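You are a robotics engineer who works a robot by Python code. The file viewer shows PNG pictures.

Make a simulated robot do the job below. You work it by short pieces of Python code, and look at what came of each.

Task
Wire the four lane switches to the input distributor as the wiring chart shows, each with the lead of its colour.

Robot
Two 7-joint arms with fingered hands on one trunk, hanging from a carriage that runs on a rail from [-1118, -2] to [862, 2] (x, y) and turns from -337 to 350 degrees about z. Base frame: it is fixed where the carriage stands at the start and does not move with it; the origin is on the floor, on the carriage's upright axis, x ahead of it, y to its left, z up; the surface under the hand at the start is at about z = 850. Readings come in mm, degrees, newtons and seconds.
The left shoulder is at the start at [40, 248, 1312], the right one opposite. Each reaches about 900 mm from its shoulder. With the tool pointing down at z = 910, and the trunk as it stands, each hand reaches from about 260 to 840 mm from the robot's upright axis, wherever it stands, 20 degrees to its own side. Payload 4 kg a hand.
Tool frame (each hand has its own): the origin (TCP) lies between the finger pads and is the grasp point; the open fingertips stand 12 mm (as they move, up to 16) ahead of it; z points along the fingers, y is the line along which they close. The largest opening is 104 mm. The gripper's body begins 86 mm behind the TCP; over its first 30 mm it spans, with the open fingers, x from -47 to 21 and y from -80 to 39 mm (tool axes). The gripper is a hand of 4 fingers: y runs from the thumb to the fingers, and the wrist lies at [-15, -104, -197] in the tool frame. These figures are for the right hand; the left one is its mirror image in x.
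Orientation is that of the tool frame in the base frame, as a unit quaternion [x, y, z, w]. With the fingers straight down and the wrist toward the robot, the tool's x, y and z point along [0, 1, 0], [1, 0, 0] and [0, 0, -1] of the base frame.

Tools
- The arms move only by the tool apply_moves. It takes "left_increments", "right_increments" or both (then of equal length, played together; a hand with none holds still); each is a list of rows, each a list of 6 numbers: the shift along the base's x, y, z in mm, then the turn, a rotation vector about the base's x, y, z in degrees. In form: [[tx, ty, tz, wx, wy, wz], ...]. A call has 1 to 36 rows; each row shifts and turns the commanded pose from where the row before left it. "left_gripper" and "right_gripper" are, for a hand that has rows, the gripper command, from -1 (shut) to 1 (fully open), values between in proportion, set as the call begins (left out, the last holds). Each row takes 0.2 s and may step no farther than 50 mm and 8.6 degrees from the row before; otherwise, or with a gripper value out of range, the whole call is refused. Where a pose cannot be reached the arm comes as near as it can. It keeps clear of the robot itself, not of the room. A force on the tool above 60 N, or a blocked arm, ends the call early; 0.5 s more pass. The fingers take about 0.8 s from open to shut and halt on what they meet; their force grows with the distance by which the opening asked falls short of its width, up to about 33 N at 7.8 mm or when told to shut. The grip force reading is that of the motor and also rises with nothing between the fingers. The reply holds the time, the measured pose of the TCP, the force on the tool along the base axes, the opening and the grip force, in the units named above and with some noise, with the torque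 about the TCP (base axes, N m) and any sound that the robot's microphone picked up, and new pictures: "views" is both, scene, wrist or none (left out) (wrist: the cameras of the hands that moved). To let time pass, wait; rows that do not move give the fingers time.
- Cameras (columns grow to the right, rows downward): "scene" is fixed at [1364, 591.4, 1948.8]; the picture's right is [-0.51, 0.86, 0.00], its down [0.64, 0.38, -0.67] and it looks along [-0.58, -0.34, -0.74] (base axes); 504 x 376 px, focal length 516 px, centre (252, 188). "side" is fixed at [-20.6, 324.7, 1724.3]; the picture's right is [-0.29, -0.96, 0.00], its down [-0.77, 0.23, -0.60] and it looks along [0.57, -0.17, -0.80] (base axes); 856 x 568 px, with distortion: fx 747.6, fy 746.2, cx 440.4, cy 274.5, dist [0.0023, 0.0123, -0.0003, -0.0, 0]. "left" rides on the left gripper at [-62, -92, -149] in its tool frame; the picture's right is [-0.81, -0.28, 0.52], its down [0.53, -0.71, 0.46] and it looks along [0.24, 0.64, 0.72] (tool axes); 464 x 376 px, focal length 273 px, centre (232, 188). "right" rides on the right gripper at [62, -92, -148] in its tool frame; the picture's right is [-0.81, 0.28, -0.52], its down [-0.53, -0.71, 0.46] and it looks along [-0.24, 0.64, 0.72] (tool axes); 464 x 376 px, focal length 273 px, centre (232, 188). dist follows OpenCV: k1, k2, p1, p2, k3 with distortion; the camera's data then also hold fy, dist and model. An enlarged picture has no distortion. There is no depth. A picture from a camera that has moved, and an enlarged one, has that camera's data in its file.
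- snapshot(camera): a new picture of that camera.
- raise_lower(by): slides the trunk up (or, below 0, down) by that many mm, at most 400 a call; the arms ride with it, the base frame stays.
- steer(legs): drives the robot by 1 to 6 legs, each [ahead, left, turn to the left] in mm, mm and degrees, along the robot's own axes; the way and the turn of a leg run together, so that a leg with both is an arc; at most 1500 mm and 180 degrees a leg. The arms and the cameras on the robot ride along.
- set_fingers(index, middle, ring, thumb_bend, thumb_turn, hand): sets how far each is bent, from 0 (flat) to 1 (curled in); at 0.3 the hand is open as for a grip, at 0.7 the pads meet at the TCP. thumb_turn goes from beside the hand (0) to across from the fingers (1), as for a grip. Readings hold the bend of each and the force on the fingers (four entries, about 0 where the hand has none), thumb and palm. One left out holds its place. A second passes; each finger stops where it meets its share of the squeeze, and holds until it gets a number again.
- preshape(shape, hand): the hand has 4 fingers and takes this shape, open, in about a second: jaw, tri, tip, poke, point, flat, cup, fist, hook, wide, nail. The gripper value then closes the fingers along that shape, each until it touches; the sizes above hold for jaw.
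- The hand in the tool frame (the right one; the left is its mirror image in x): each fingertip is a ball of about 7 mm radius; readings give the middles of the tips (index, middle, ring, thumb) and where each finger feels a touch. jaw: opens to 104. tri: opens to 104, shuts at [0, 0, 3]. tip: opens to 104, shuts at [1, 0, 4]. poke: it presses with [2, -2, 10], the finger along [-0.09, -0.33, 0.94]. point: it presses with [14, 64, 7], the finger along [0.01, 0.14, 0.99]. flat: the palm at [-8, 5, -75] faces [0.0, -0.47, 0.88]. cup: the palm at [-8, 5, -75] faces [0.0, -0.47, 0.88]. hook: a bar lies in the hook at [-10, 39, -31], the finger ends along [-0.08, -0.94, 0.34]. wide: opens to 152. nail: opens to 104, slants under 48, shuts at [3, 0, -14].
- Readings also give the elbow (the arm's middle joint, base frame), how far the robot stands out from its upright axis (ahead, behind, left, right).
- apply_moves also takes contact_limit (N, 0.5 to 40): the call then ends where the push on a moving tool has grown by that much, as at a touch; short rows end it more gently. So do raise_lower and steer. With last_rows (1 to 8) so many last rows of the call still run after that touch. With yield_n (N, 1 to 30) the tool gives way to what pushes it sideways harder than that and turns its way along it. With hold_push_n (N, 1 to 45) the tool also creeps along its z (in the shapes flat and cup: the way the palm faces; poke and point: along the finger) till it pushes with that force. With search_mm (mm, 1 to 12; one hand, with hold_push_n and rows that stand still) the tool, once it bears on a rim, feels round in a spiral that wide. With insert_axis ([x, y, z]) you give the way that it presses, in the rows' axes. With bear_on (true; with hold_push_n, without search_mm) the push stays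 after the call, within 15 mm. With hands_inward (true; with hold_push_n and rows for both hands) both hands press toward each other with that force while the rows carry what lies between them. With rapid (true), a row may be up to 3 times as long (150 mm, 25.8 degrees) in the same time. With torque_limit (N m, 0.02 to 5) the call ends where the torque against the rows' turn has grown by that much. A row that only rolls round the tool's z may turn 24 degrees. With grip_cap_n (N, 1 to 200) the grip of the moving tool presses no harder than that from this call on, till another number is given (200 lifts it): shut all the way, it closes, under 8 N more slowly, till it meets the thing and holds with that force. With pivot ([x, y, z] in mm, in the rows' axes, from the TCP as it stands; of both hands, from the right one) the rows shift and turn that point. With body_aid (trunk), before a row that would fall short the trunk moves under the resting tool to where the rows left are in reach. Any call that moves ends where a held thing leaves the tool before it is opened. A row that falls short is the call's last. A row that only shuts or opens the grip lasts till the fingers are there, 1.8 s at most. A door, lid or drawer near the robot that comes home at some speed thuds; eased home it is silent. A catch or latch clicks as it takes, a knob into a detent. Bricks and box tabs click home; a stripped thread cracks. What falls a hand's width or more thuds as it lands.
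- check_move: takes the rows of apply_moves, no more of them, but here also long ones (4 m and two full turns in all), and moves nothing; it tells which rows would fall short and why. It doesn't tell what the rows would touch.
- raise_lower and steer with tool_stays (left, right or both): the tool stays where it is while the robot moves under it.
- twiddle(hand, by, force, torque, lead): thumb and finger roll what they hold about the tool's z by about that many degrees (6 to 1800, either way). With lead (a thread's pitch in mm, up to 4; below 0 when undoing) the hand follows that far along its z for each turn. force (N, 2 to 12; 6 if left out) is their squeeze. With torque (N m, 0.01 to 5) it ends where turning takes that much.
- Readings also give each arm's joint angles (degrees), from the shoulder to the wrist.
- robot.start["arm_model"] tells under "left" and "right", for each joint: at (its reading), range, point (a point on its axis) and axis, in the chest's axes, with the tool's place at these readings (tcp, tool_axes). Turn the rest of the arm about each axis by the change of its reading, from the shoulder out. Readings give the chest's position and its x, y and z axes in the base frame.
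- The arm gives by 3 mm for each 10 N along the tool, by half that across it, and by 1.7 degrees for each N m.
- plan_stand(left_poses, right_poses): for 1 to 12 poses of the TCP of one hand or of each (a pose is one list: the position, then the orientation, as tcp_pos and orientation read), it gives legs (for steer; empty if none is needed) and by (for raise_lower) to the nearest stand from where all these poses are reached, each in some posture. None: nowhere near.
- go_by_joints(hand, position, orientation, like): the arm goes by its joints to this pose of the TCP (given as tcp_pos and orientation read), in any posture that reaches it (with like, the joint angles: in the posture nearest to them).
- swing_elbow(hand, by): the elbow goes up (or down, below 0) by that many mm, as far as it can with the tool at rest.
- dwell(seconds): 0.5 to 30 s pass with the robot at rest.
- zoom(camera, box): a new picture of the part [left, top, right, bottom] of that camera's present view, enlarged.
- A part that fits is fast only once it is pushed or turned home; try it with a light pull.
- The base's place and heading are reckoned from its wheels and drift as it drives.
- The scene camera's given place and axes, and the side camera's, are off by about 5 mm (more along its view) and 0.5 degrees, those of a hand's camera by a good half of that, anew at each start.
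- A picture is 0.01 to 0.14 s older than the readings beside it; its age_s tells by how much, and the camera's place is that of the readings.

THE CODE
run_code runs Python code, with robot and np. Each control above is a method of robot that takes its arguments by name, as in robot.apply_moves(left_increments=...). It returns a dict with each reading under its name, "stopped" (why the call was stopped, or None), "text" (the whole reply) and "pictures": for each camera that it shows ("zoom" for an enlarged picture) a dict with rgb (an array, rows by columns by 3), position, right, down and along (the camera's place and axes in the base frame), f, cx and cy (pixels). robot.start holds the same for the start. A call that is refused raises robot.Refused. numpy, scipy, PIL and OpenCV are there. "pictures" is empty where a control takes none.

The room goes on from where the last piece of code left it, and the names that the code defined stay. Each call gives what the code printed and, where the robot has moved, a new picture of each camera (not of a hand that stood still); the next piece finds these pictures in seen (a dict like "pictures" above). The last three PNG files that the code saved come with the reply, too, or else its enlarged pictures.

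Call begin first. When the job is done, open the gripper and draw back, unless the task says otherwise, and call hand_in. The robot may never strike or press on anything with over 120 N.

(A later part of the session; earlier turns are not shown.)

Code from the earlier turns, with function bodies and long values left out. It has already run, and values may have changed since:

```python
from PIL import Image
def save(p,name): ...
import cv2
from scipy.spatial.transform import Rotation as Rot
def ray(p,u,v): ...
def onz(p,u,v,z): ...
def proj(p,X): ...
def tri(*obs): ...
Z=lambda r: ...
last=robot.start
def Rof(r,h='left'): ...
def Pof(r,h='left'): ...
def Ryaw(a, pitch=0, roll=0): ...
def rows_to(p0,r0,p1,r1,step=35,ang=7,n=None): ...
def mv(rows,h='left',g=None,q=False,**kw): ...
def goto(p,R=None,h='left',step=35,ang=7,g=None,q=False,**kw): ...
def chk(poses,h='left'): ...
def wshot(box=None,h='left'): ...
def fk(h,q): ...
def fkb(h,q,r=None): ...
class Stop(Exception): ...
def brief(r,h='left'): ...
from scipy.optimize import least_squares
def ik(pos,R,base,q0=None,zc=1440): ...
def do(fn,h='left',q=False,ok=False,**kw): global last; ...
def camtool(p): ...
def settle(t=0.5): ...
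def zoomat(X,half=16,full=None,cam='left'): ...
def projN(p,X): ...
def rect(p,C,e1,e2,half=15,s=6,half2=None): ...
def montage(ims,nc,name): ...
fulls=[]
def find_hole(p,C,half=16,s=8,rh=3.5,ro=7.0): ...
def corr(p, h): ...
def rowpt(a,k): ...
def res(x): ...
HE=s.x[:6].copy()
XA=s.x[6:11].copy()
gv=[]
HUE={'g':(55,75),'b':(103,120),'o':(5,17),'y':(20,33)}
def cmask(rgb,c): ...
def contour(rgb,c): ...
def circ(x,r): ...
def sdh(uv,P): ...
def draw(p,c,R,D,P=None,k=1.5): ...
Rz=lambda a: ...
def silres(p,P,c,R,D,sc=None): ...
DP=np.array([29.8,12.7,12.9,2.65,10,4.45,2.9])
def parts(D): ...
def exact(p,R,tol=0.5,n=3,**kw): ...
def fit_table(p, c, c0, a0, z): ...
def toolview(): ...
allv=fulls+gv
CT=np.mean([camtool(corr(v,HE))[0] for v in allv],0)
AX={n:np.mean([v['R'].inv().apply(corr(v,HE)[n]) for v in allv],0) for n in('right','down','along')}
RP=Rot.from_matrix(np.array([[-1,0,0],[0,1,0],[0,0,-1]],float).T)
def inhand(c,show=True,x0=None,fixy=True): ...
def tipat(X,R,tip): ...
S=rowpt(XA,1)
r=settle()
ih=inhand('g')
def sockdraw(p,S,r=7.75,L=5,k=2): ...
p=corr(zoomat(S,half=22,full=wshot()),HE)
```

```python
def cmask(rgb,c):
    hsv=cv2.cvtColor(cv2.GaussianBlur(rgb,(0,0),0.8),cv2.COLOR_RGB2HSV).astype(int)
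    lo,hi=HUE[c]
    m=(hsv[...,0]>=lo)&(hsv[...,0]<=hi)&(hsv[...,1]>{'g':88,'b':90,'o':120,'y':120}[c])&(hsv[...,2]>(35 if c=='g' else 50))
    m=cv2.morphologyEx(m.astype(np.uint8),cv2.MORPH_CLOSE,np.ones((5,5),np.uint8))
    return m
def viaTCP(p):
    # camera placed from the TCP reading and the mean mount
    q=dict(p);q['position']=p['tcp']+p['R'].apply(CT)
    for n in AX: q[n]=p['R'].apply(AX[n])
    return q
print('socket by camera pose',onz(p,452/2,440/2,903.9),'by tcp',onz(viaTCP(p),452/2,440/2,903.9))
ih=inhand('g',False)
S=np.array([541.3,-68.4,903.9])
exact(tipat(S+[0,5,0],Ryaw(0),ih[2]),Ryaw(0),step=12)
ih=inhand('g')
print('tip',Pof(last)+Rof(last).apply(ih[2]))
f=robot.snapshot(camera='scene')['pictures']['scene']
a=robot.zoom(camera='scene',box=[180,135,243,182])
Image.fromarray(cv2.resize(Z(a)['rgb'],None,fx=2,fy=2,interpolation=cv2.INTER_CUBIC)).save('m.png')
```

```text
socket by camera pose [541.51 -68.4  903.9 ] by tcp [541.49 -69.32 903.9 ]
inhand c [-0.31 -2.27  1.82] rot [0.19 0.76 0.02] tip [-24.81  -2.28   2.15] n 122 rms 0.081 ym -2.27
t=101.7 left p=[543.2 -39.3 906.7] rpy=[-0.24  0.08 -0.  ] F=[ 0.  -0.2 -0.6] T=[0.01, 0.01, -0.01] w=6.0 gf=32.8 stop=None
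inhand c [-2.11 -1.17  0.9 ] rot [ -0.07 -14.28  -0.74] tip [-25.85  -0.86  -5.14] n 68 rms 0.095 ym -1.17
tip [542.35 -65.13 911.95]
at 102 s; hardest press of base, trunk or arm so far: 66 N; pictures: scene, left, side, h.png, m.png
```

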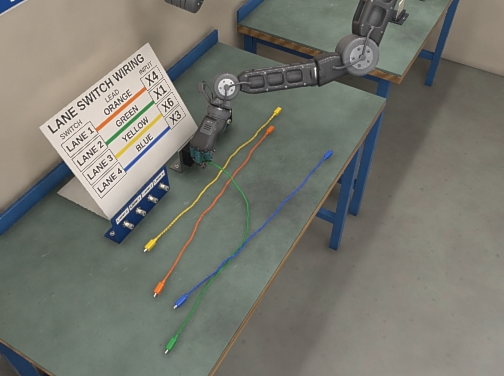

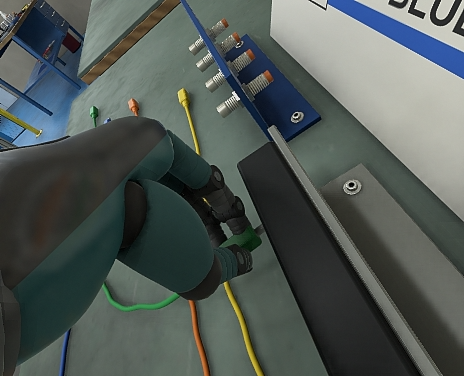

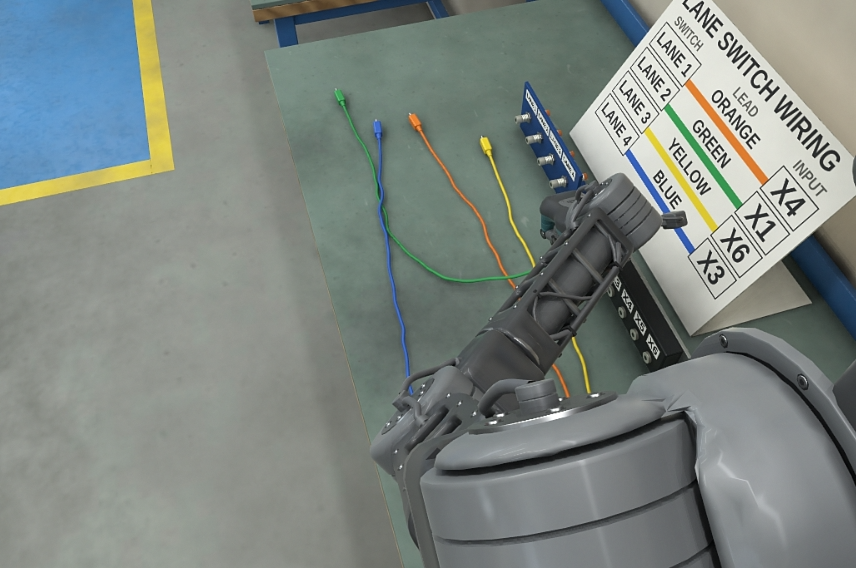

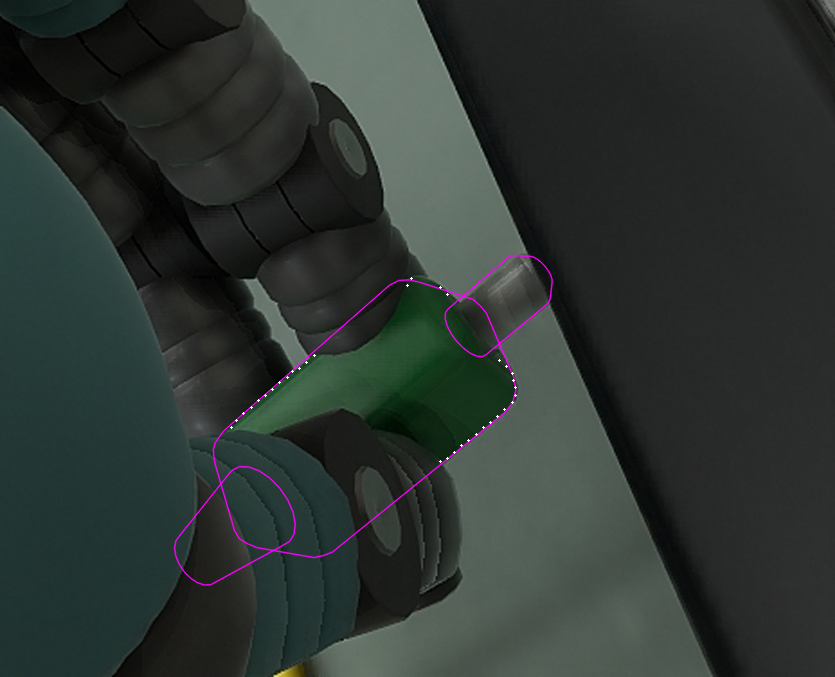

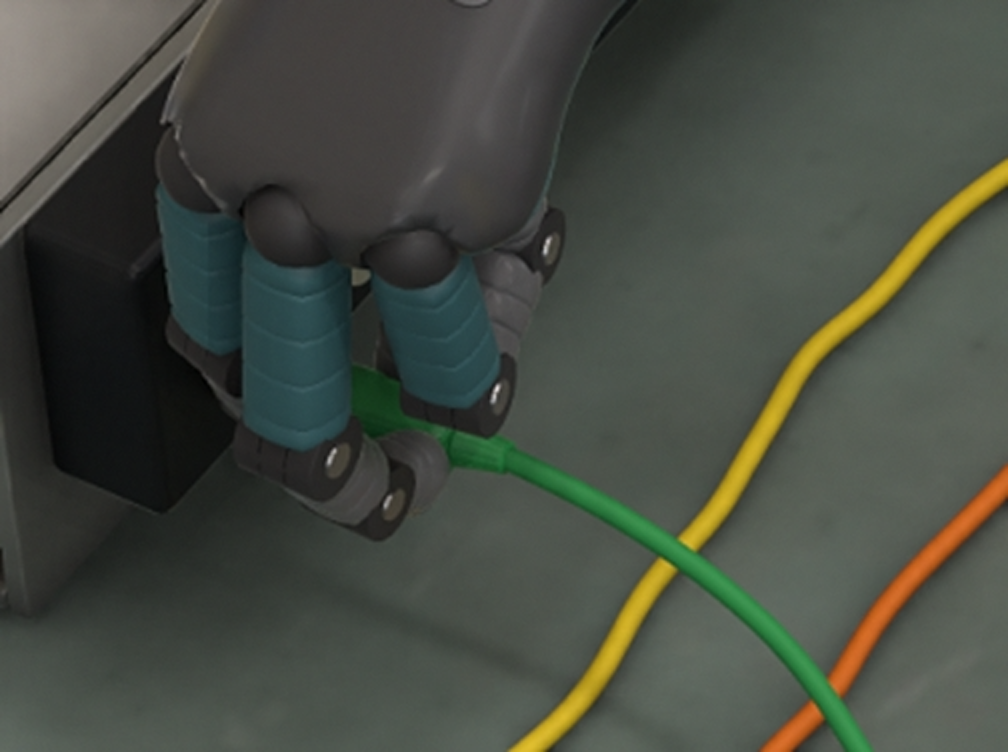

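```python
print(last['left_fingertips'],last['left_finger forces'],last['left_bend'])
def inhand(c,show=True,x0=None,fixy=True,pri=(0.03,0.02,0.05)):
    q,p=toolview();q['position']=CT;q.update(AX);q['mmpx']=185/q['f']
    PA=contour(q['rgb'],c)
    ft=np.array(last['left_fingertips']);ym=((ft[0,1]+ft[1,1])/2+ft[3,1])/2
    x=np.array([-2,ym,3,0,0,0.]) if x0 is None else x0
    pose=lambda x:(x[:3],Rot.from_rotvec(x[3:6],degrees=True)*RP)
    for gate in(5,3,2,1.2,0.7,0.4):
        P=PA[np.abs(silres(q,PA,*pose(x),DP))<gate]
        def f(x):
            r=silres(q,P,*pose(x),DP)
            return np.r_[r/np.sqrt(1+np.abs(r)/(gate/3)),(x[1]-ym)*(3 if fixy else 0.01),x[3:6]*np.array(pri)*max(1,gate*2)]
        x=least_squares(f,x).x
    c_,R_=pose(x);tip=c_+R_.apply([DP[0]/2+9.6,0,0])
    print('inhand c',x[:3],'rot',x[3:],'tip',tip,'n',len(P),'rms',round(np.std(f(x)[:-4]),3),'ym',round(ym,2))
    global him
    him=draw(q,c_,R_,DP,P,k=1.4)
    if show: Image.fromarray(him).save('h.png')
    return c_,R_,tip
ims=[]
r=mv([[0,10,0,0,0,0]]*3)
for i in range(4):
    ih=inhand('g',False);ims.append(him);print(last['left_fingertips'],last['left_finger forces'])
    if i<3: settle(1.5)
montage(ims,2,'m.png')
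```

```text
[[-9.1, 8.4, 3.5], [10.3, 9.9, 3.5], [24.8, -4.0, -65.7], [1.1, -11.5, 1.9]] [12.7, 15.4, 0.0, 0.1, 27.9, 0.0] [0.69, 0.69, 1.0, 0.64, 1.0]
t=103.5 left p=[544.1  -9.1 905.6] rpy=[-0.24  0.08 -0.  ] F=[ 0.6 -0.3  0. ] T=[-0.05, 0.01, -0.01] w=5.9 gf=32.9 stop=None
inhand c [-1.73 -2.45  0.65] rot [-6.24  5.98 -5.82] tip [-25.97   0.16   3.06] n 87 rms 0.101 ym -2.45
[[-5.8, 7.9, 2.6], [9.8, 7.3, 3.2], [24.8, -4.0, -65.7], [-0.8, -12.5, 2.4]] [12.3, 15.7, 0.1, 0.1, 27.8, 0.1]
inhand c [-2.76 -3.42 -0.93] rot [ -7.09   2.94 -10.56] tip [-26.81   1.13   0.04] n 82 rms 0.099 ym -3.42
[[-8.0, 5.0, 2.6], [7.9, 7.5, 2.8], [24.8, -4.0, -65.7], [-0.8, -13.1, 2.0]] [14.5, 16.5, 0.0, 0.0, 31.1, 0.1]
inhand c [-2.13 -3.15  0.01] rot [-9.26  2.98 -2.68] tip [-26.57  -1.9    1.19] n 76 rms 0.112 ym -3.15
[[-6.7, 5.1, 2.8], [9.9, 8.9, 2.6], [24.8, -4.0, -65.7], [0.6, -13.3, 1.9]] [13.2, 18.4, 0.0, 0.1, 31.9, 0.0]
inhand c [ 2.57 -2.7   0.34] rot [-5.61 14.83  4.81] tip [-21.03  -4.42   6.69] n 83 rms 0.103 ym -2.7
[[-7.0, 2.4, 2.7], [8.8, 9.4, 3.8], [24.8, -4.0, -65.7], [8.1, -11.3, 1.1]] [8.0, 19.3, 0.1, 0.0, 27.4, 0.1]
at 110 s; hardest press of base, trunk or arm so far: 66 N; pictures: scene, left, side, m.png
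```

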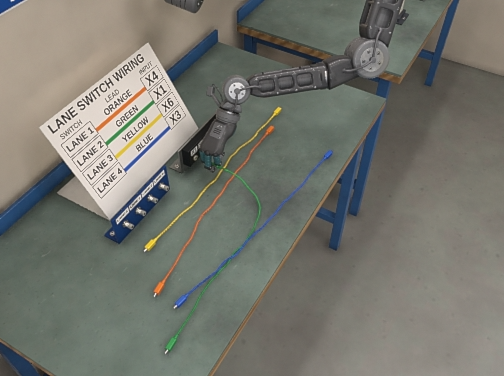

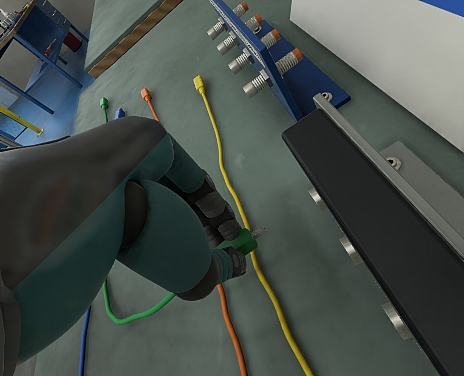

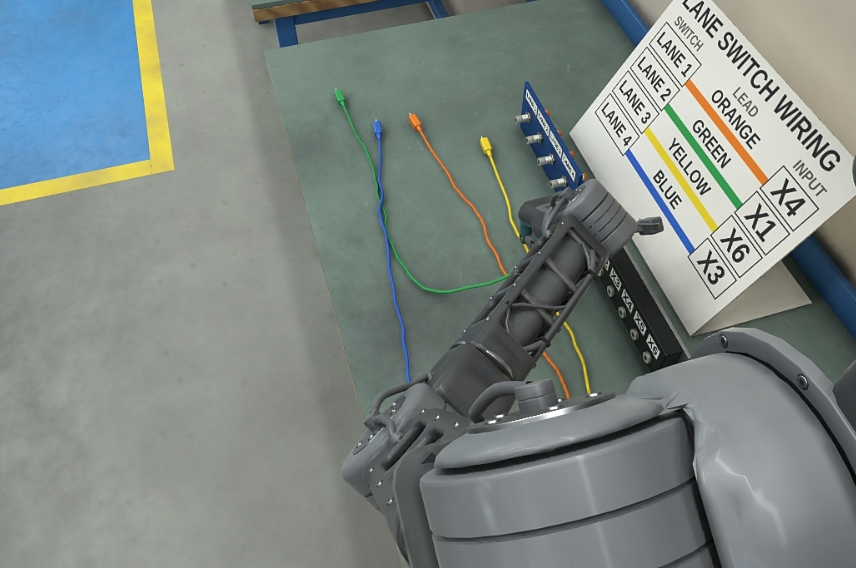

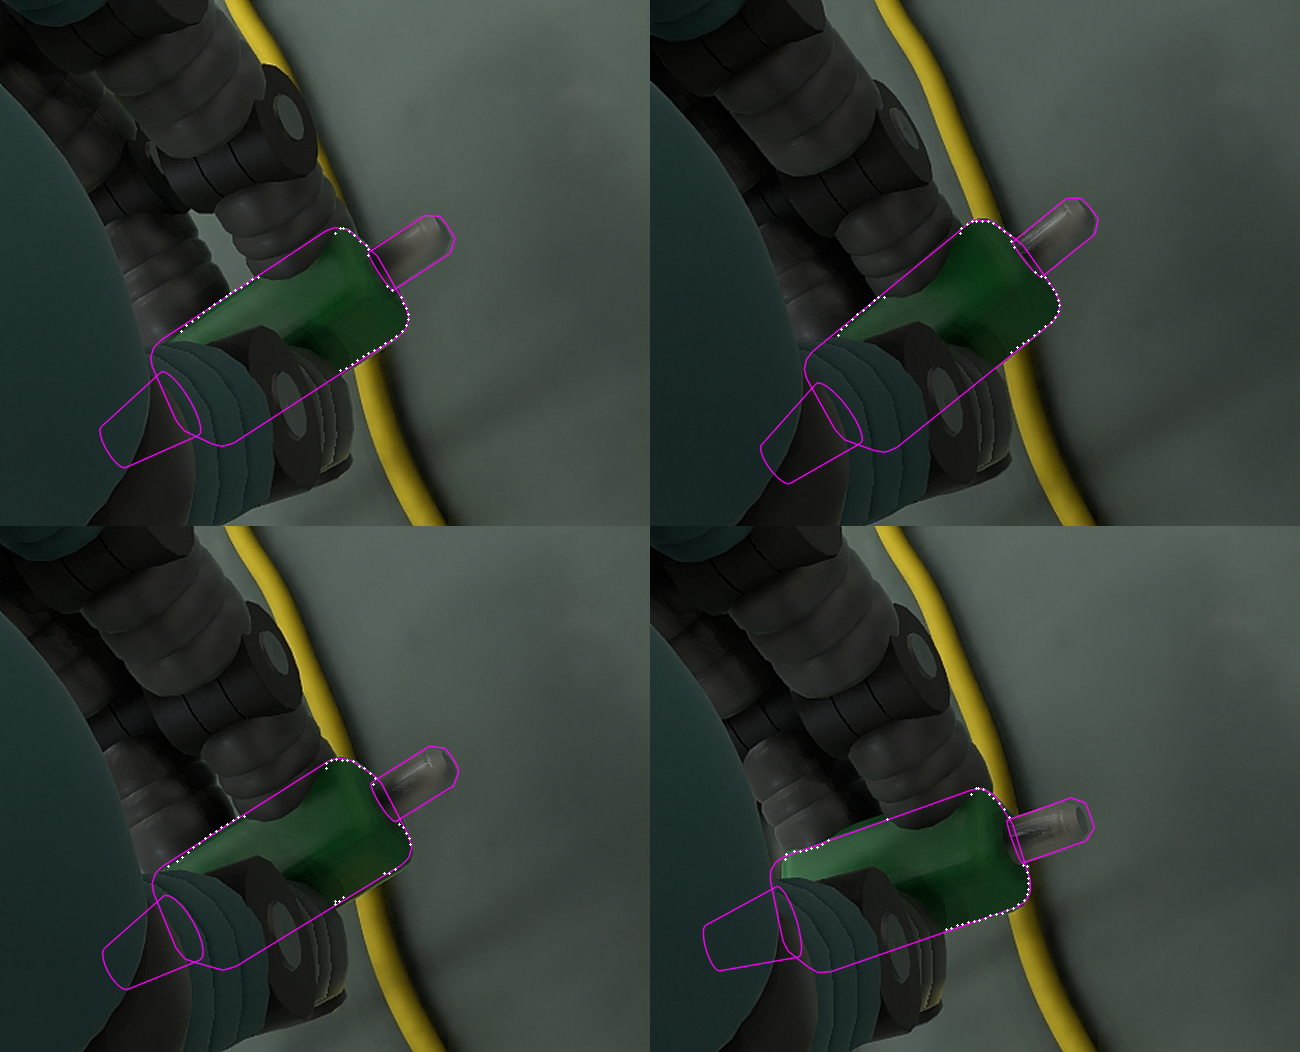

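```python
r=mv([[0,20,0,0,0,0]]*4+[[0,15,-10,0,0,0]]*2,grip_cap_n=12)
ims=[]
for i in range(4):
    settle(0.8)
    ih=inhand('g',False);ims.append(him);print(last['left_fingertips'],last['left_finger forces'],last['left_width'])
montage(ims,2,'m.png')
```

```text
t=112.2 left p=[543.3 100.4 886.8] rpy=[-0.24  0.08 -0.  ] F=[-0.4  0.4 -0.5] T=[-0.02, -0.03, 0.02] w=7.7 gf=12.4 stop=None
inhand c [-2.31 -2.95  0.74] rot [ -2.94  10.   -10.09] tip [-26.06   1.43   4.86] n 107 rms 0.106 ym -2.95
[[-8.8, 8.2, 3.8], [9.1, 8.2, 3.4], [24.8, -4.0, -65.7], [0.7, -14.1, 1.7]] [3.6, 6.0, 0.1, 0.0, 9.9, 0.0] 8.1
inhand c [-2.31 -2.95  0.71] rot [ -1.73  10.11 -10.5 ] tip [-26.02   1.56   4.92] n 107 rms 0.102 ym -2.95
[[-8.8, 8.2, 3.8], [9.1, 8.2, 3.4], [24.8, -4.0, -65.7], [0.7, -14.1, 1.7]] [3.7, 6.0, 0.1, 0.1, 9.7, 0.1] 8.1
inhand c [-2.29 -2.95  0.77] rot [ -2.5   10.9  -10.76] tip [-25.92   1.7    5.28] n 105 rms 0.107 ym -2.95
[[-8.8, 8.2, 3.8], [9.1, 8.2, 3.4], [24.8, -4.0, -65.7], [0.7, -14.1, 1.7]] [3.7, 6.0, 0.1, 0.1, 9.8, 0.1] 8.1
inhand c [-1.74 -2.42  1.23] rot [-5.71 10.78 -7.75] tip [-25.59   1.09   5.63] n 103 rms 0.113 ym -2.42
[[-8.8, 8.2, 3.8], [9.8, 8.3, 3.0], [24.8, -4.0, -65.7], [1.7, -13.1, 2.3]] [4.1, 5.2, 0.1, 0.0, 9.5, 0.1] 8.4
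at 115 s; hardest press of base, trunk or arm so far: 66 N; pictures: scene, left, side, m.png
```

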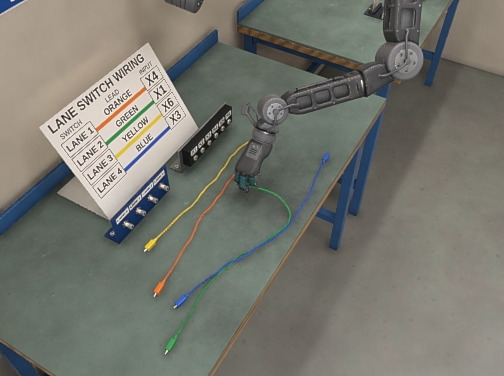

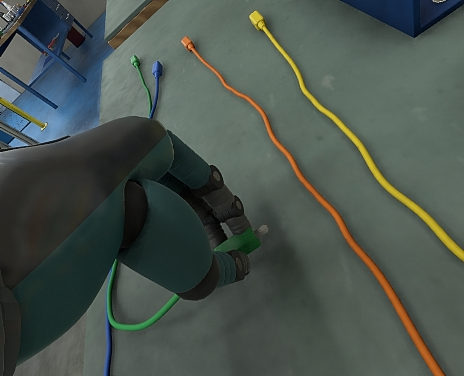

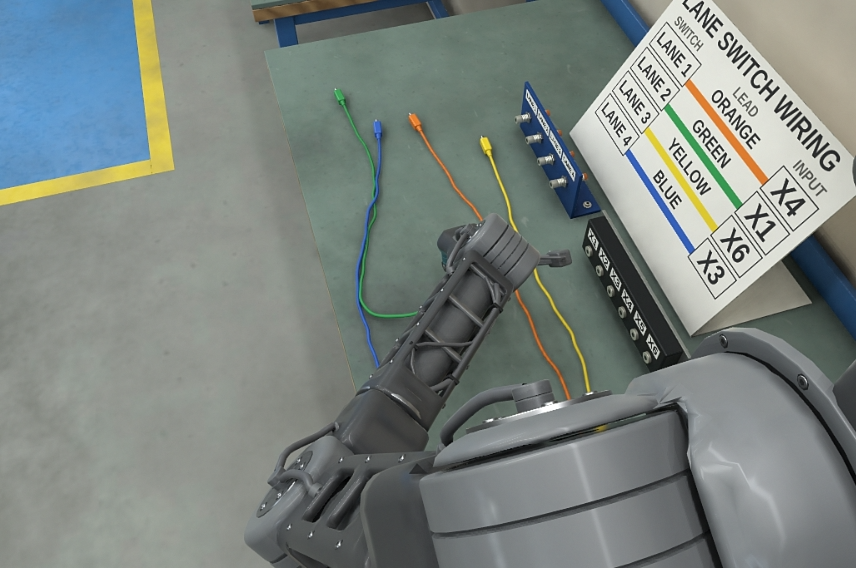

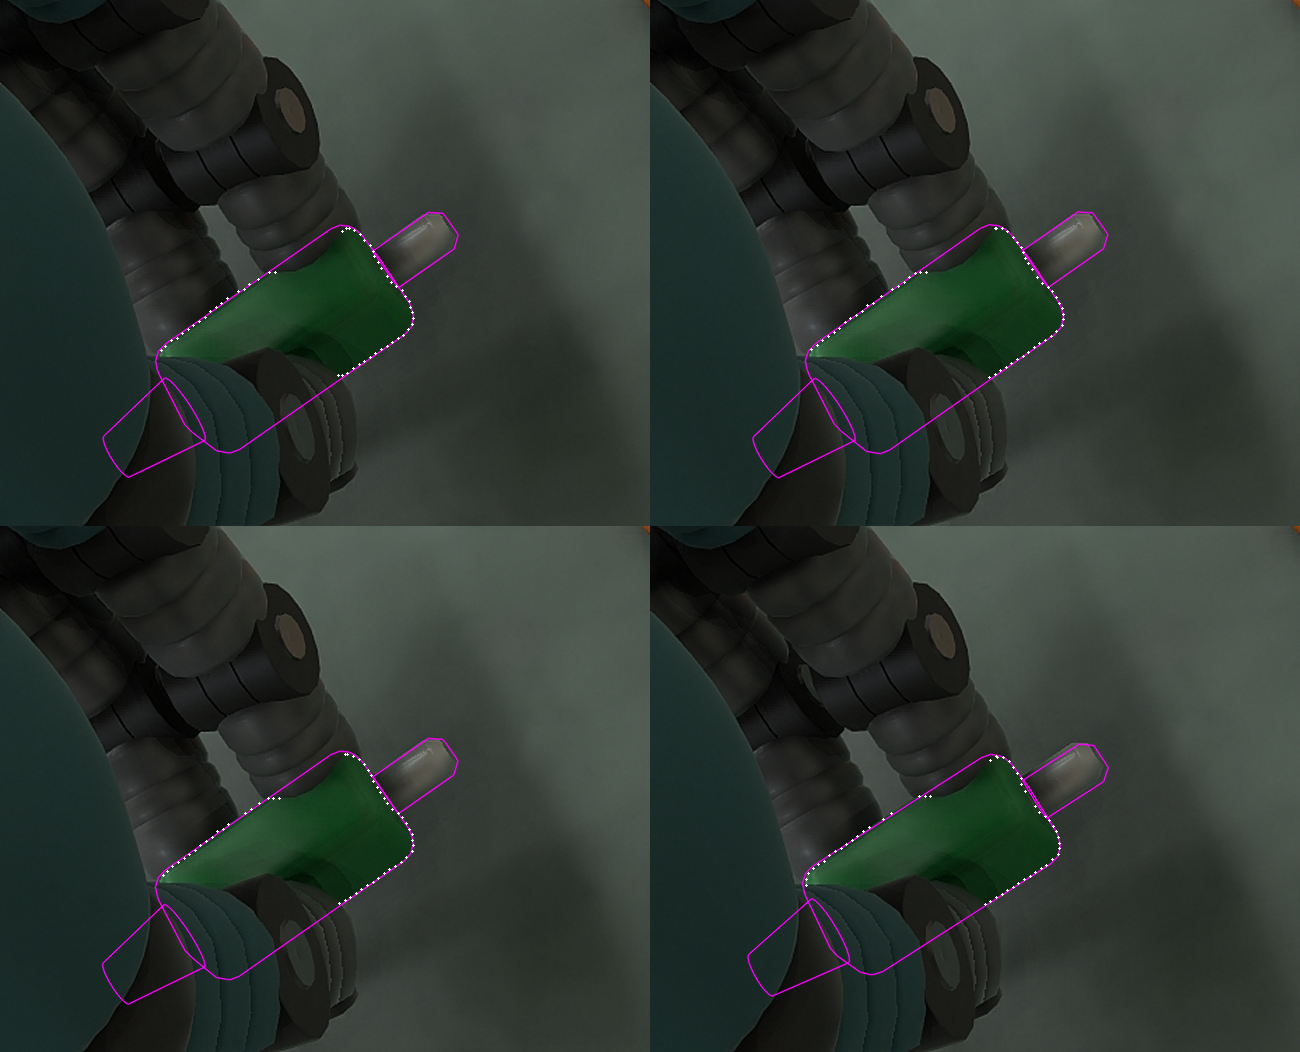

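```python
r=goto([543,92,870],Ryaw(0),step=10)
r=mv([[0,0,-1,0,0,0]]*9,contact_limit=3)
r=mv([[0]*6]*5,g=-0.42)
r=mv([[0,0,6,0,0,0]]*3);settle()
pc0=Pof(last)+[0,-2,0];pc0[2]=860
p=corr(zoomat(pc0,half=36,full=wshot()),HE)
c,a,n,e=fit_table(p,'g',pc0,270,860.0);print(c,a,n,e)
Image.fromarray(draw(p,c,Rz(a),DP,k=2)).save('m.png')
```

```text
t=116.3 left p=[543.6  93.5 870.4] rpy=[ 0.4   0.24 -0.16] F=[-0.2  0.4  0.1] T=[0.01, 0.0, -0.01] w=7.8 gf=11.8 stop=None
t=118.8 left p=[543.3  92.7 860.7] rpy=[ 0.24  0.24 -0.16] F=[0.1 0.3 0.1] T=[-0.02, 0.0, 0.01] w=7.9 gf=12.2 stop=stopped in row 9 (left hand): the force on the tool changed by as much as was asked; the commanded pose now lies on the row's line, as far along as the tool got
   >> stopped in row 9 (left hand): the force on the tool changed by as much as was asked; the commanded pose now lies on the row's line, as far along as the tool got
t=120.9 left p=[543.8  92.7 861.1] rpy=[ 0.24  0.24 -0.16] F=[0.4 0.6 0.3] T=[0.0, 0.0, -0.01] w=28.8 gf=0.1 stop=None
t=121.8 left p=[542.8  93.  878.8] rpy=[ 0.4   0.24 -0.16] F=[-0.4  0.2  0.2] T=[-0.03, 0.02, 0.0] w=29.1 gf=0.0 stop=None
[536.07  84.99 860.  ] 290.66092979444085 38 0.14614432270040703
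at 123 s; hardest press of base, trunk or arm so far: 66 N; pictures: scene, left, side, m.png
```

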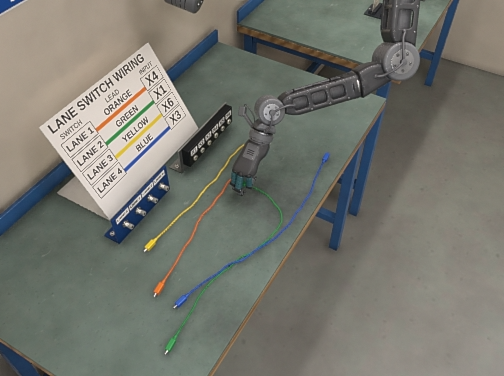

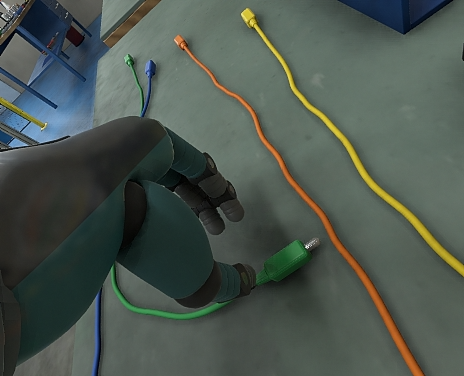

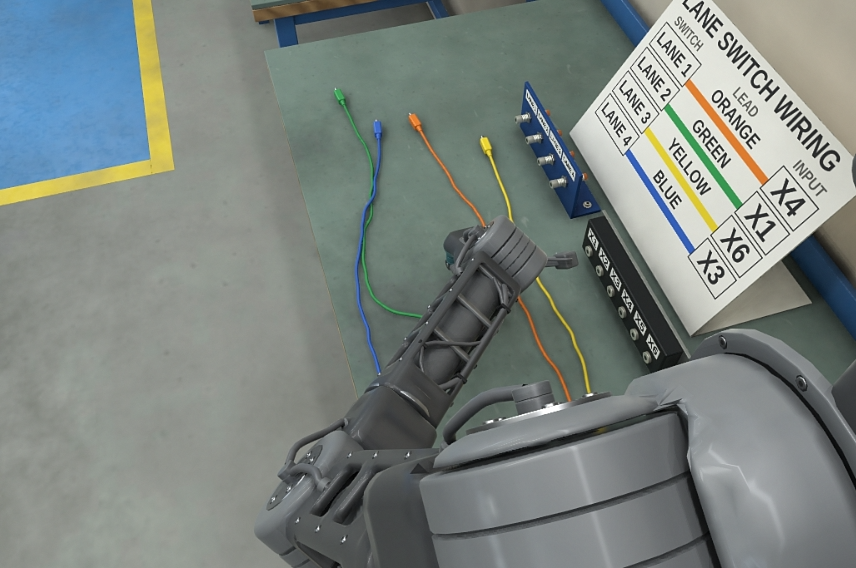

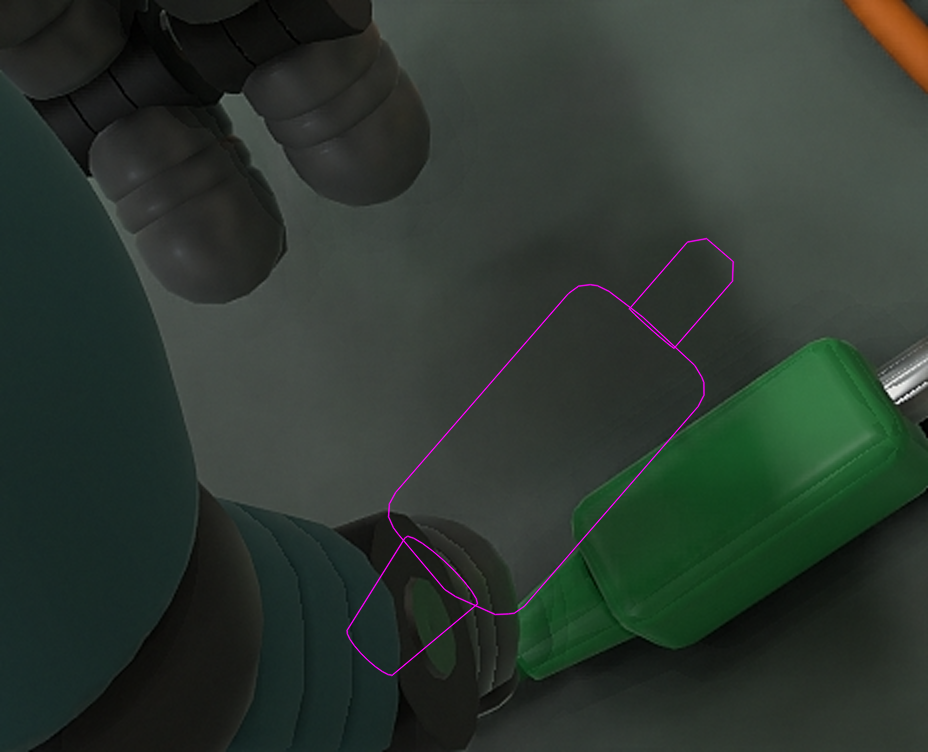

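```python
ZP=860.0
def locate(c,c0,a0,show=True,z=None):
    z=z or ZP
    p=corr(zoomat(np.r_[c0[:2],z],half=40,full=wshot()),HE)
    # coarse: the thick part of the colour mask is the body
    m=cmask(p['rgb'],c);dt=cv2.distanceTransform(m,cv2.DIST_L2,5)
    yy,xx=np.nonzero(dt>0.75*dt.max());cc=onz(p,xx.mean()+.5,yy.mean()+.5,z)
    best=None
    for da in(0,-10,10):
        try: o=fit_table(p,c,cc,a0+da,z)
        except Exception as e: continue
        if best is None or o[2]>best[2]: best=o
    print('plug',c,best[0],round(best[1],1),'n',best[2],'rms',round(best[3],3))
    global lim
    lim=draw(p,best[0],Rz(best[1]),DP,k=1.4)
    if show: Image.fromarray(lim).save('l.png')
    return best[0],best[1]
def yawfor(a): return (a-270+180)%360-180
fp=corr(wshot(),HE)
c0=onz(fp,287,261,ZP);t0=onz(fp,318,241,ZP);a0=np.degrees(np.arctan2(*(t0-c0)[1::-1]));print(c0,a0)
pc,pa=locate('g',c0,a0)
def hover(c,pc,pa,back=2,z=880):
    u=Rz(pa).apply([1,0,0]);R=Ryaw(yawfor(pa))
    exact(np.r_[(pc-back*u)[:2],z],R,tol=1,n=2)
    return locate(c,pc,pa)
pc,pa=hover('g',pc,pa)
```

```text
[522.92  69.36 860.  ] -86.00770718945488
plug g [522.95  69.35 860.  ] -84.6 n 194 rms 0.096
t=124.9 left p=[523.3  69.2 880.4] rpy=[ 0.24 -0.09  5.59] F=[0.5 0.  0.2] T=[-0.02, 0.0, 0.01] w=28.9 gf=0.0 stop=None
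plug g [524.14  68.46 860.  ] -84.8 n 131 rms 0.101
at 125 s; hardest press of base, trunk or arm so far: 66 N; pictures: scene, left, side, l.png
```

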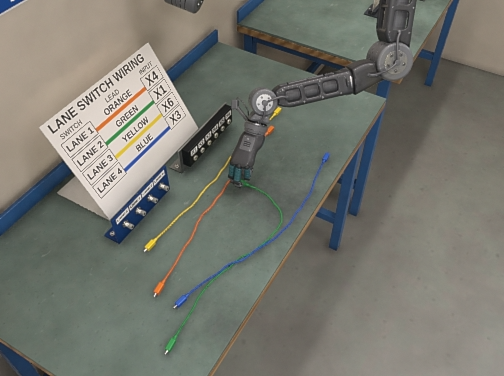

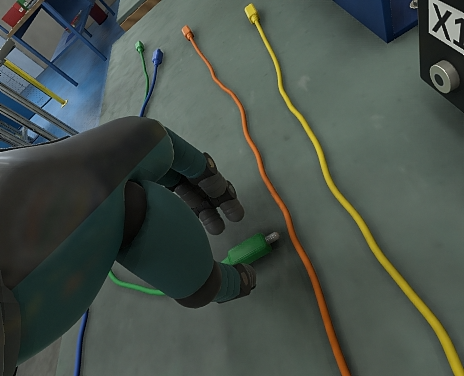

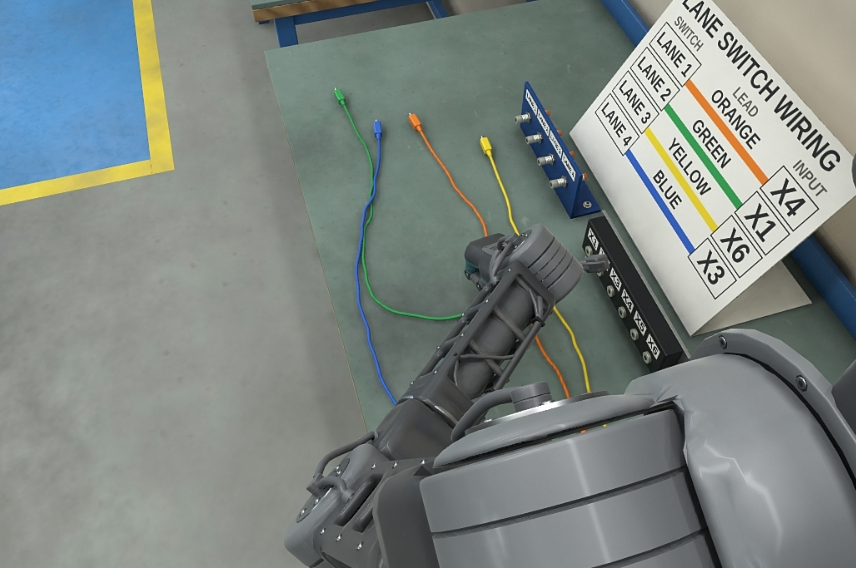

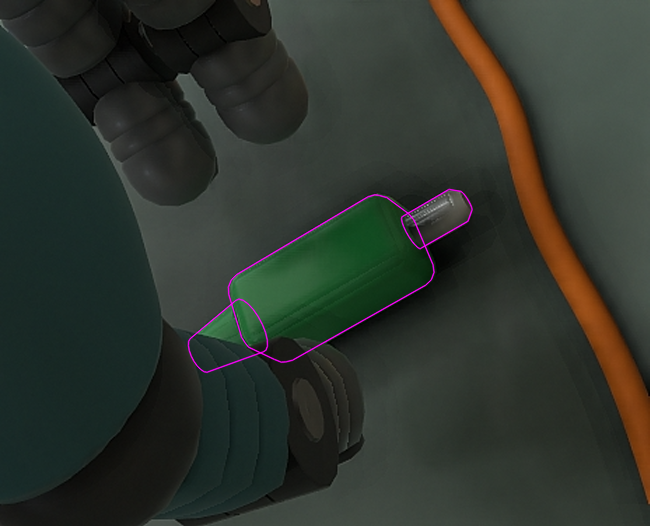

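```python
def grasp(pc,pa,back=1.5,dz=3.0,cap=12):
    u=Rz(pa).apply([1,0,0]);R=Ryaw(yawfor(pa));tg=np.r_[(pc-back*u)[:2],pc[2]+dz]
    goto(tg+[0,0,5],R,step=6,q=True)
    goto(tg,R,step=2,q=True);settle()
    d=tg-Pof(last)
    if np.linalg.norm(d)>1.0: mv([list(d)+[0,0,0]],q=True);settle()
    brief(last)
    r=mv([[0]*6]*5,g=-1,grip_cap_n=cap);print(r['left_finger forces'],r['left_fingertips'])
    return Pof(last)
def watch(c,n=4,t=1.0,**kw):
    ims=[];out=[]
    for i in range(n):
        settle(t);out.append(inhand(c,False,**kw));ims.append(him);print('    ',last['left_fingertips'],last['left_finger forces'],last['left_width'])
    montage(ims,2,'h.png');return out[-1]
gp=grasp(pc,pa)
ih=inhand('g',False)
mv([[0,0,6,0,0,0]]*4,q=True)
ih=watch('g',4,1.5)
```

```text
t=128.5 left p=[524.7  69.  862.2] rpy=[-0.18 -0.32  4.94] F=[0.2 0.  0.9] T=[-0.03, 0.01, 0.0] w=29.7 gf=0.0 stop=None
t=130.8 left p=[524.1  69.7 863. ] rpy=[-0.18 -0.32  4.94] F=[-0.6  0.4 -0.3] T=[-0.02, 0.03, -0.01] w=8.6 gf=12.0 stop=None
[5.8, 5.7, 0.1, 0.0, 11.7, 0.0] [[-9.6, 12.3, 4.4], [8.7, 10.9, 3.9], [25.0, -5.5, -64.6], [0.1, -11.3, 3.7]]
inhand c [0.1  0.15 2.66] rot [ 0.07 10.79 -7.76] tip [-23.75   3.44   7.23] n 120 rms 0.092 ym 0.15
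inhand c [-0.18  0.15  2.77] rot [ 1.05  2.83 -2.58] tip [-24.63   1.24   3.99] n 116 rms 0.076 ym 0.15
     [[-9.6, 12.3, 4.4], [8.7, 10.9, 3.9], [24.6, -3.9, -65.2], [0.1, -11.3, 3.7]] [5.8, 5.7, 0.0, 0.0, 11.6, 0.0] 8.6
inhand c [-0.16 -0.17  2.66] rot [ 0.44  2.95 -2.49] tip [-24.6    0.89   3.92] n 115 rms 0.072 ym -0.18
     [[-9.6, 11.0, 4.0], [8.7, 10.9, 3.9], [24.6, -3.9, -65.2], [0.1, -11.3, 3.7]] [5.4, 5.3, 0.0, 0.0, 10.8, 0.0] 8.0
inhand c [ 0.01 -0.17  2.95] rot [ 0.07  3.93 -2.69] tip [-24.41   0.98   4.63] n 116 rms 0.08 ym -0.18
     [[-9.6, 11.0, 4.0], [8.7, 10.9, 3.9], [24.6, -3.9, -65.2], [0.1, -11.3, 3.7]] [5.4, 5.6, 0.1, 0.1, 11.0, 0.1] 7.8
inhand c [-0.04 -0.17  2.89] rot [ 1.03  2.48 -2.07] tip [-24.5    0.7    3.96] n 114 rms 0.071 ym -0.18
     [[-9.6, 11.0, 4.0], [8.7, 10.9, 3.9], [24.6, -3.9, -65.2], [0.1, -11.3, 3.7]] [5.5, 5.4, 0.1, 0.0, 10.9, 0.1] 7.8
at 138 s; hardest press of base, trunk or arm so far: 66 N; pictures: scene, left, side, h.png
```

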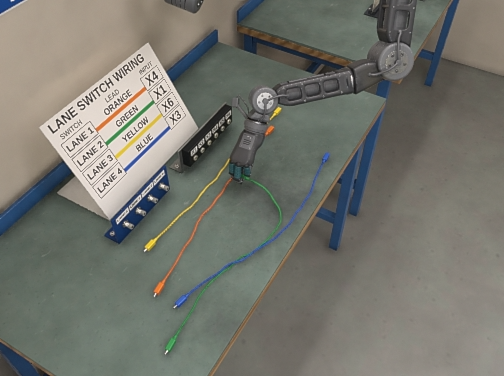

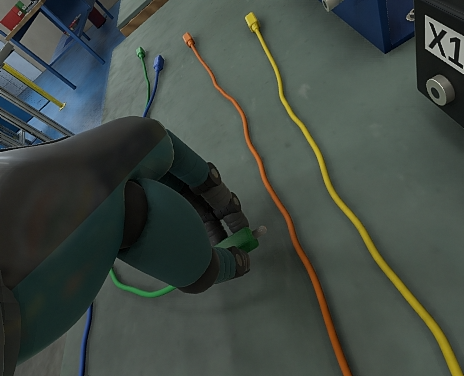

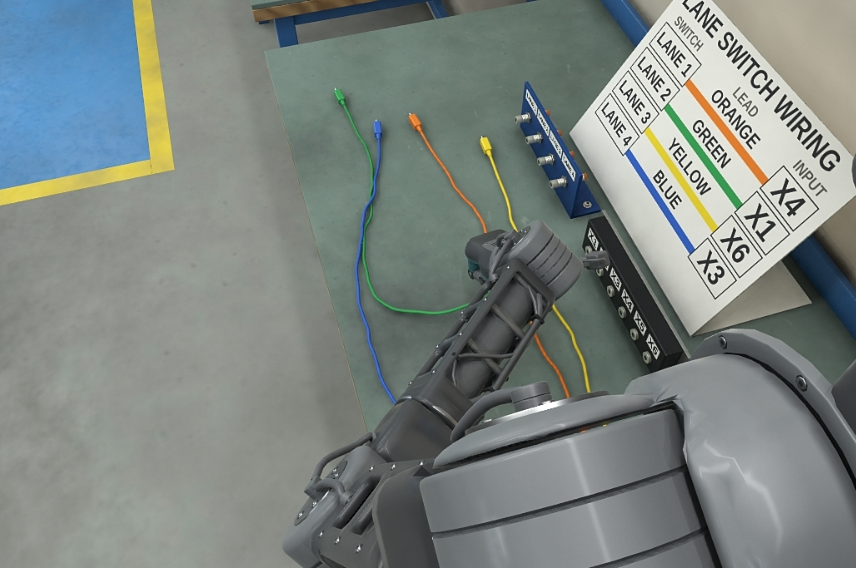

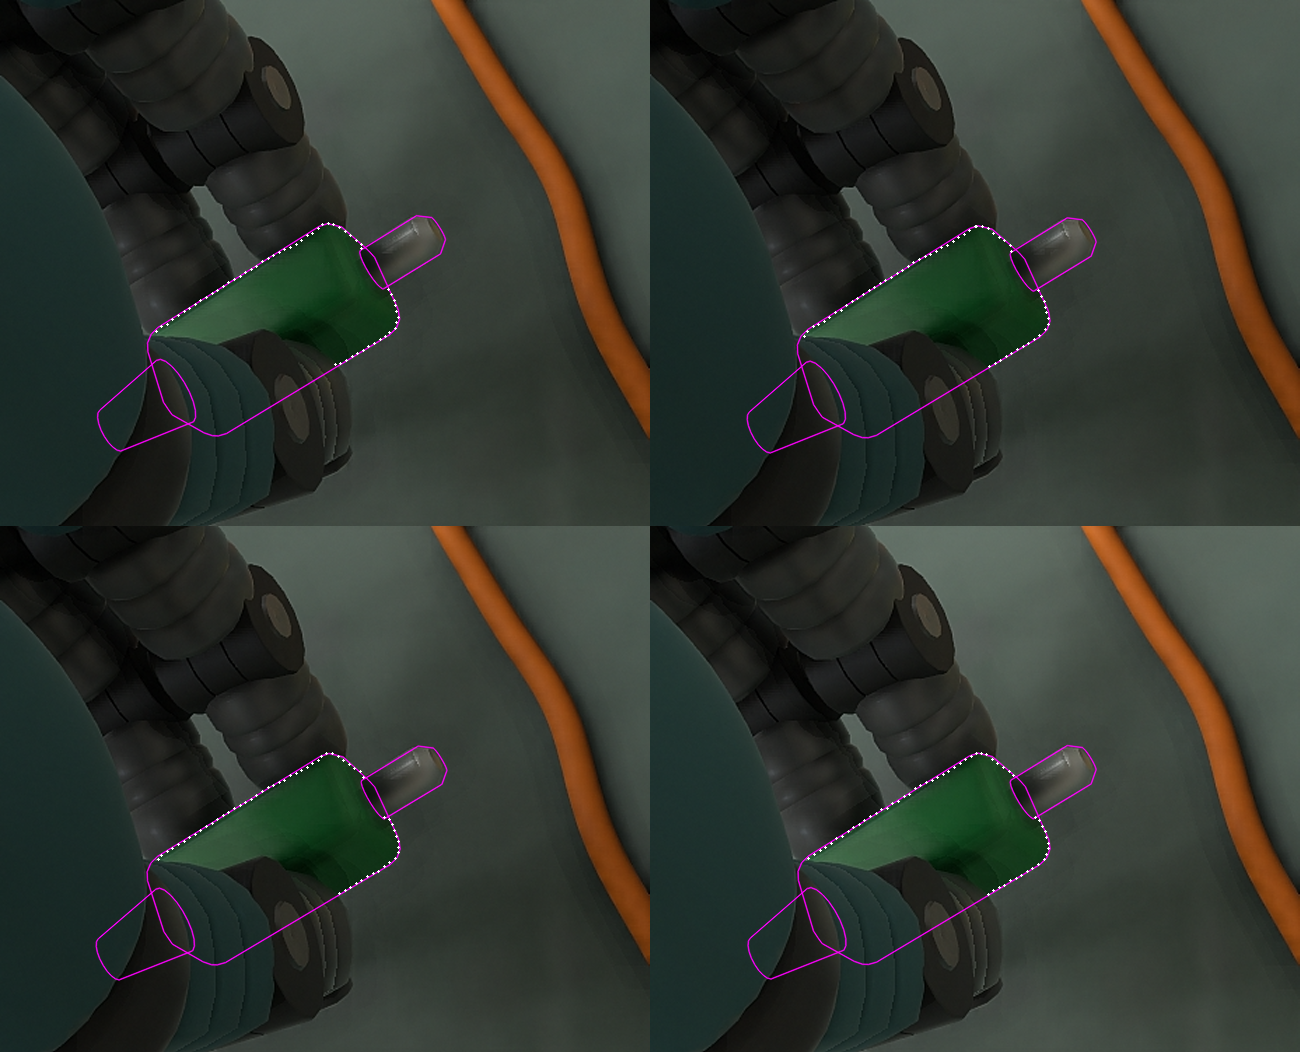

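```python
PRI=(0.3,0.25,0.15)
ih=inhand('g',False,pri=PRI)
goto(tipat(S+[0,50,0],Ryaw(0),ih[2]),Ryaw(0),step=20,q=True)
exact(tipat(S+[0,8,0],Ryaw(0),ih[2]),Ryaw(0),step=12)
ih=inhand('g',pri=PRI)
tipw=lambda:Pof(last)+Rof(last).apply(ih[2])
print('tip-S',tipw()-S)
```

```text
inhand c [-0.1  -0.18  2.86] rot [ 0.14  0.07 -0.45] tip [-24.6    0.02   2.89] n 114 rms 0.076 ym -0.18
t=143.2 left p=[541.5 -36.3 907.2] rpy=[ 0.08  0.41 -0.16] F=[ 0.1  0.2 -0.6] T=[-0.02, 0.0, -0.01] w=7.2 gf=11.8 stop=None
inhand c [-0.19 -0.18  2.89] rot [ 0.12 -0.03 -0.5 ] tip [-24.68   0.04   2.88] n 114 rms 0.066 ym -0.18
tip-S [0.15 7.42 0.39]
at 143 s; hardest press of base, trunk or arm so far: 66 N; pictures: scene, left, side, h.png
```

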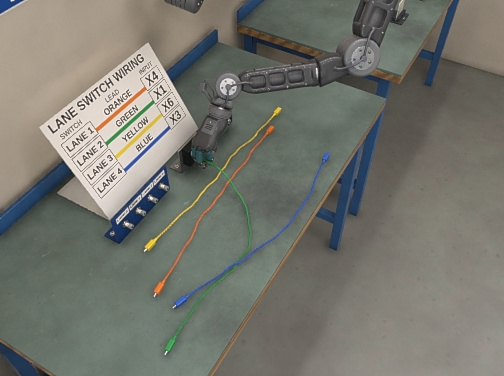

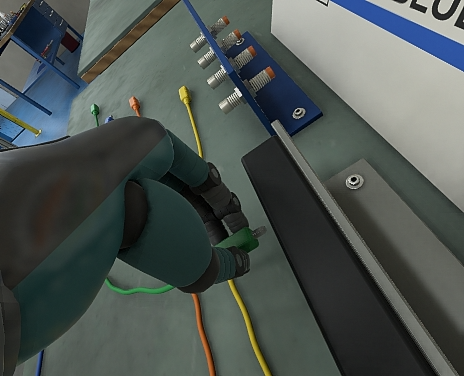

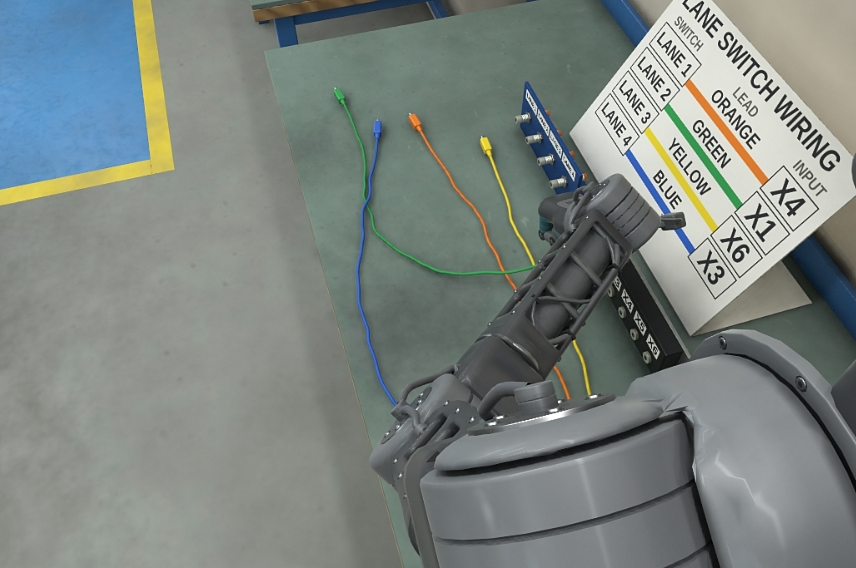

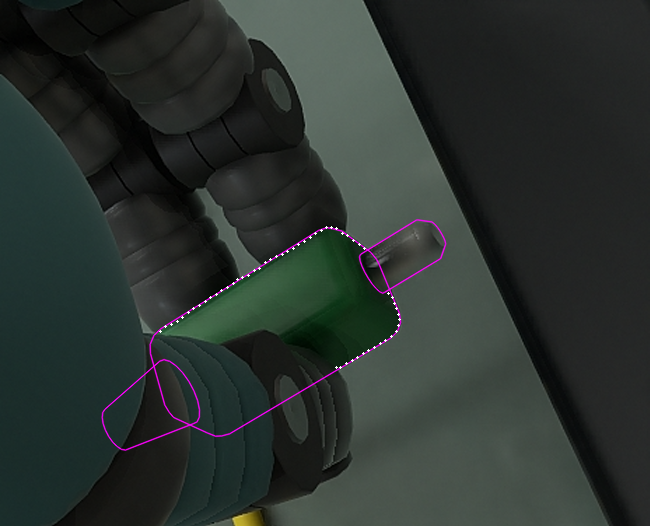

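```python
def step_in(n,d=1.0,fmax=5,stop_depth=-12):
    for i in range(n):
        r=mv([[0,-d,0,0,0,0],[0]*6,[0]*6,[0]*6],q=True)
        F=np.array(r['left_force']);t=tipw()-S
        ex=[l for l in r['text'].split('\n') if 'sound' in l.lower() or 'click' in l.lower() or 'heard' in l.lower()]
        print('tip-S',t,'F',F,'ff',r['left_finger forces'],'w',r['left_width'],ex)
        if np.linalg.norm(F)>fmax or t[1]<stop_depth: break
mv([[0,-2,0,0,0,0]]*2,q=True)
step_in(14,fmax=5)
_=inhand('g',pri=PRI)
```

```text
tip-S [-1.05  2.02  0.09] F [0.4 0.1 0.1] ff [5.3, 5.5, 0.0, 0.0, 10.7, 0.0] w 7.2 []
tip-S [-1.05  2.12 -0.01] F [ 0.  -0.6  0.1] ff [5.5, 5.6, 0.0, 0.0, 11.1, 0.0] w 8.2 []
tip-S [-1.05  1.52 -0.51] F [-0.6 -0.1 -0.5] ff [5.6, 5.6, 0.0, 0.0, 11.1, 0.0] w 8.1 []
tip-S [-0.85 -0.28 -1.61] F [ 0.7  0.1 -0.5] ff [5.5, 5.6, 0.1, 0.0, 11.2, 0.0] w 8.1 []
tip-S [-0.95 -1.48  0.69] F [ 0.4 -0.4 -1. ] ff [5.5, 5.3, 0.1, 0.0, 10.8, 0.0] w 7.6 []
tip-S [-0.92 -1.87  0.42] F [-0.3  2.3 -0.7] ff [6.2, 5.3, 0.0, 0.0, 10.6, 0.0] w 7.6 []
tip-S [ 0.38 -2.17 -0.58] F [ 0.9  1.8 -0.7] ff [6.5, 5.4, 0.0, 0.0, 10.7, 0.1] w 8.4 []
tip-S [ 0.38 -2.57 -0.48] F [1.9 2.6 0.6] ff [6.7, 5.3, 0.2, 0.0, 10.8, 0.0] w 8.4 []
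tip-S [-1.27 -3.07 -0.98] F [ 1.2  3.9 -0.5] ff [6.7, 5.6, 0.0, 0.0, 10.8, 0.0] w 8.8 []
tip-S [-1.08 -3.38 -1.15] F [1.2 3.7 0.1] ff [6.7, 5.8, 0.0, 0.0, 10.8, 0.0] w 8.8 []
tip-S [-0.08 -3.87 -0.92] F [ 1.8  3.8 -0.1] ff [6.3, 5.8, 0.0, 0.0, 10.8, 0.0] w 8.8 []
tip-S [ 0.32 -4.67 -1.02] F [ 1.4  3.8 -0.4] ff [6.5, 5.2, 0.0, 0.0, 10.1, 0.0] w 8.3 []
tip-S [ 0.32 -5.07 -1.52] F [ 1.8  5.7 -0.3] ff [6.5, 5.2, 0.0, 0.0, 9.8, 0.0] w 7.4 []
inhand c [ 6.1  -0.42  2.47] rot [ 0.04 -0.51 -1.74] tip [-18.39   0.32   2.26] n 83 rms 0.09 ym -0.42
at 156 s; hardest press of base, trunk or arm so far: 66 N; pictures: scene, left, side, h.png
```

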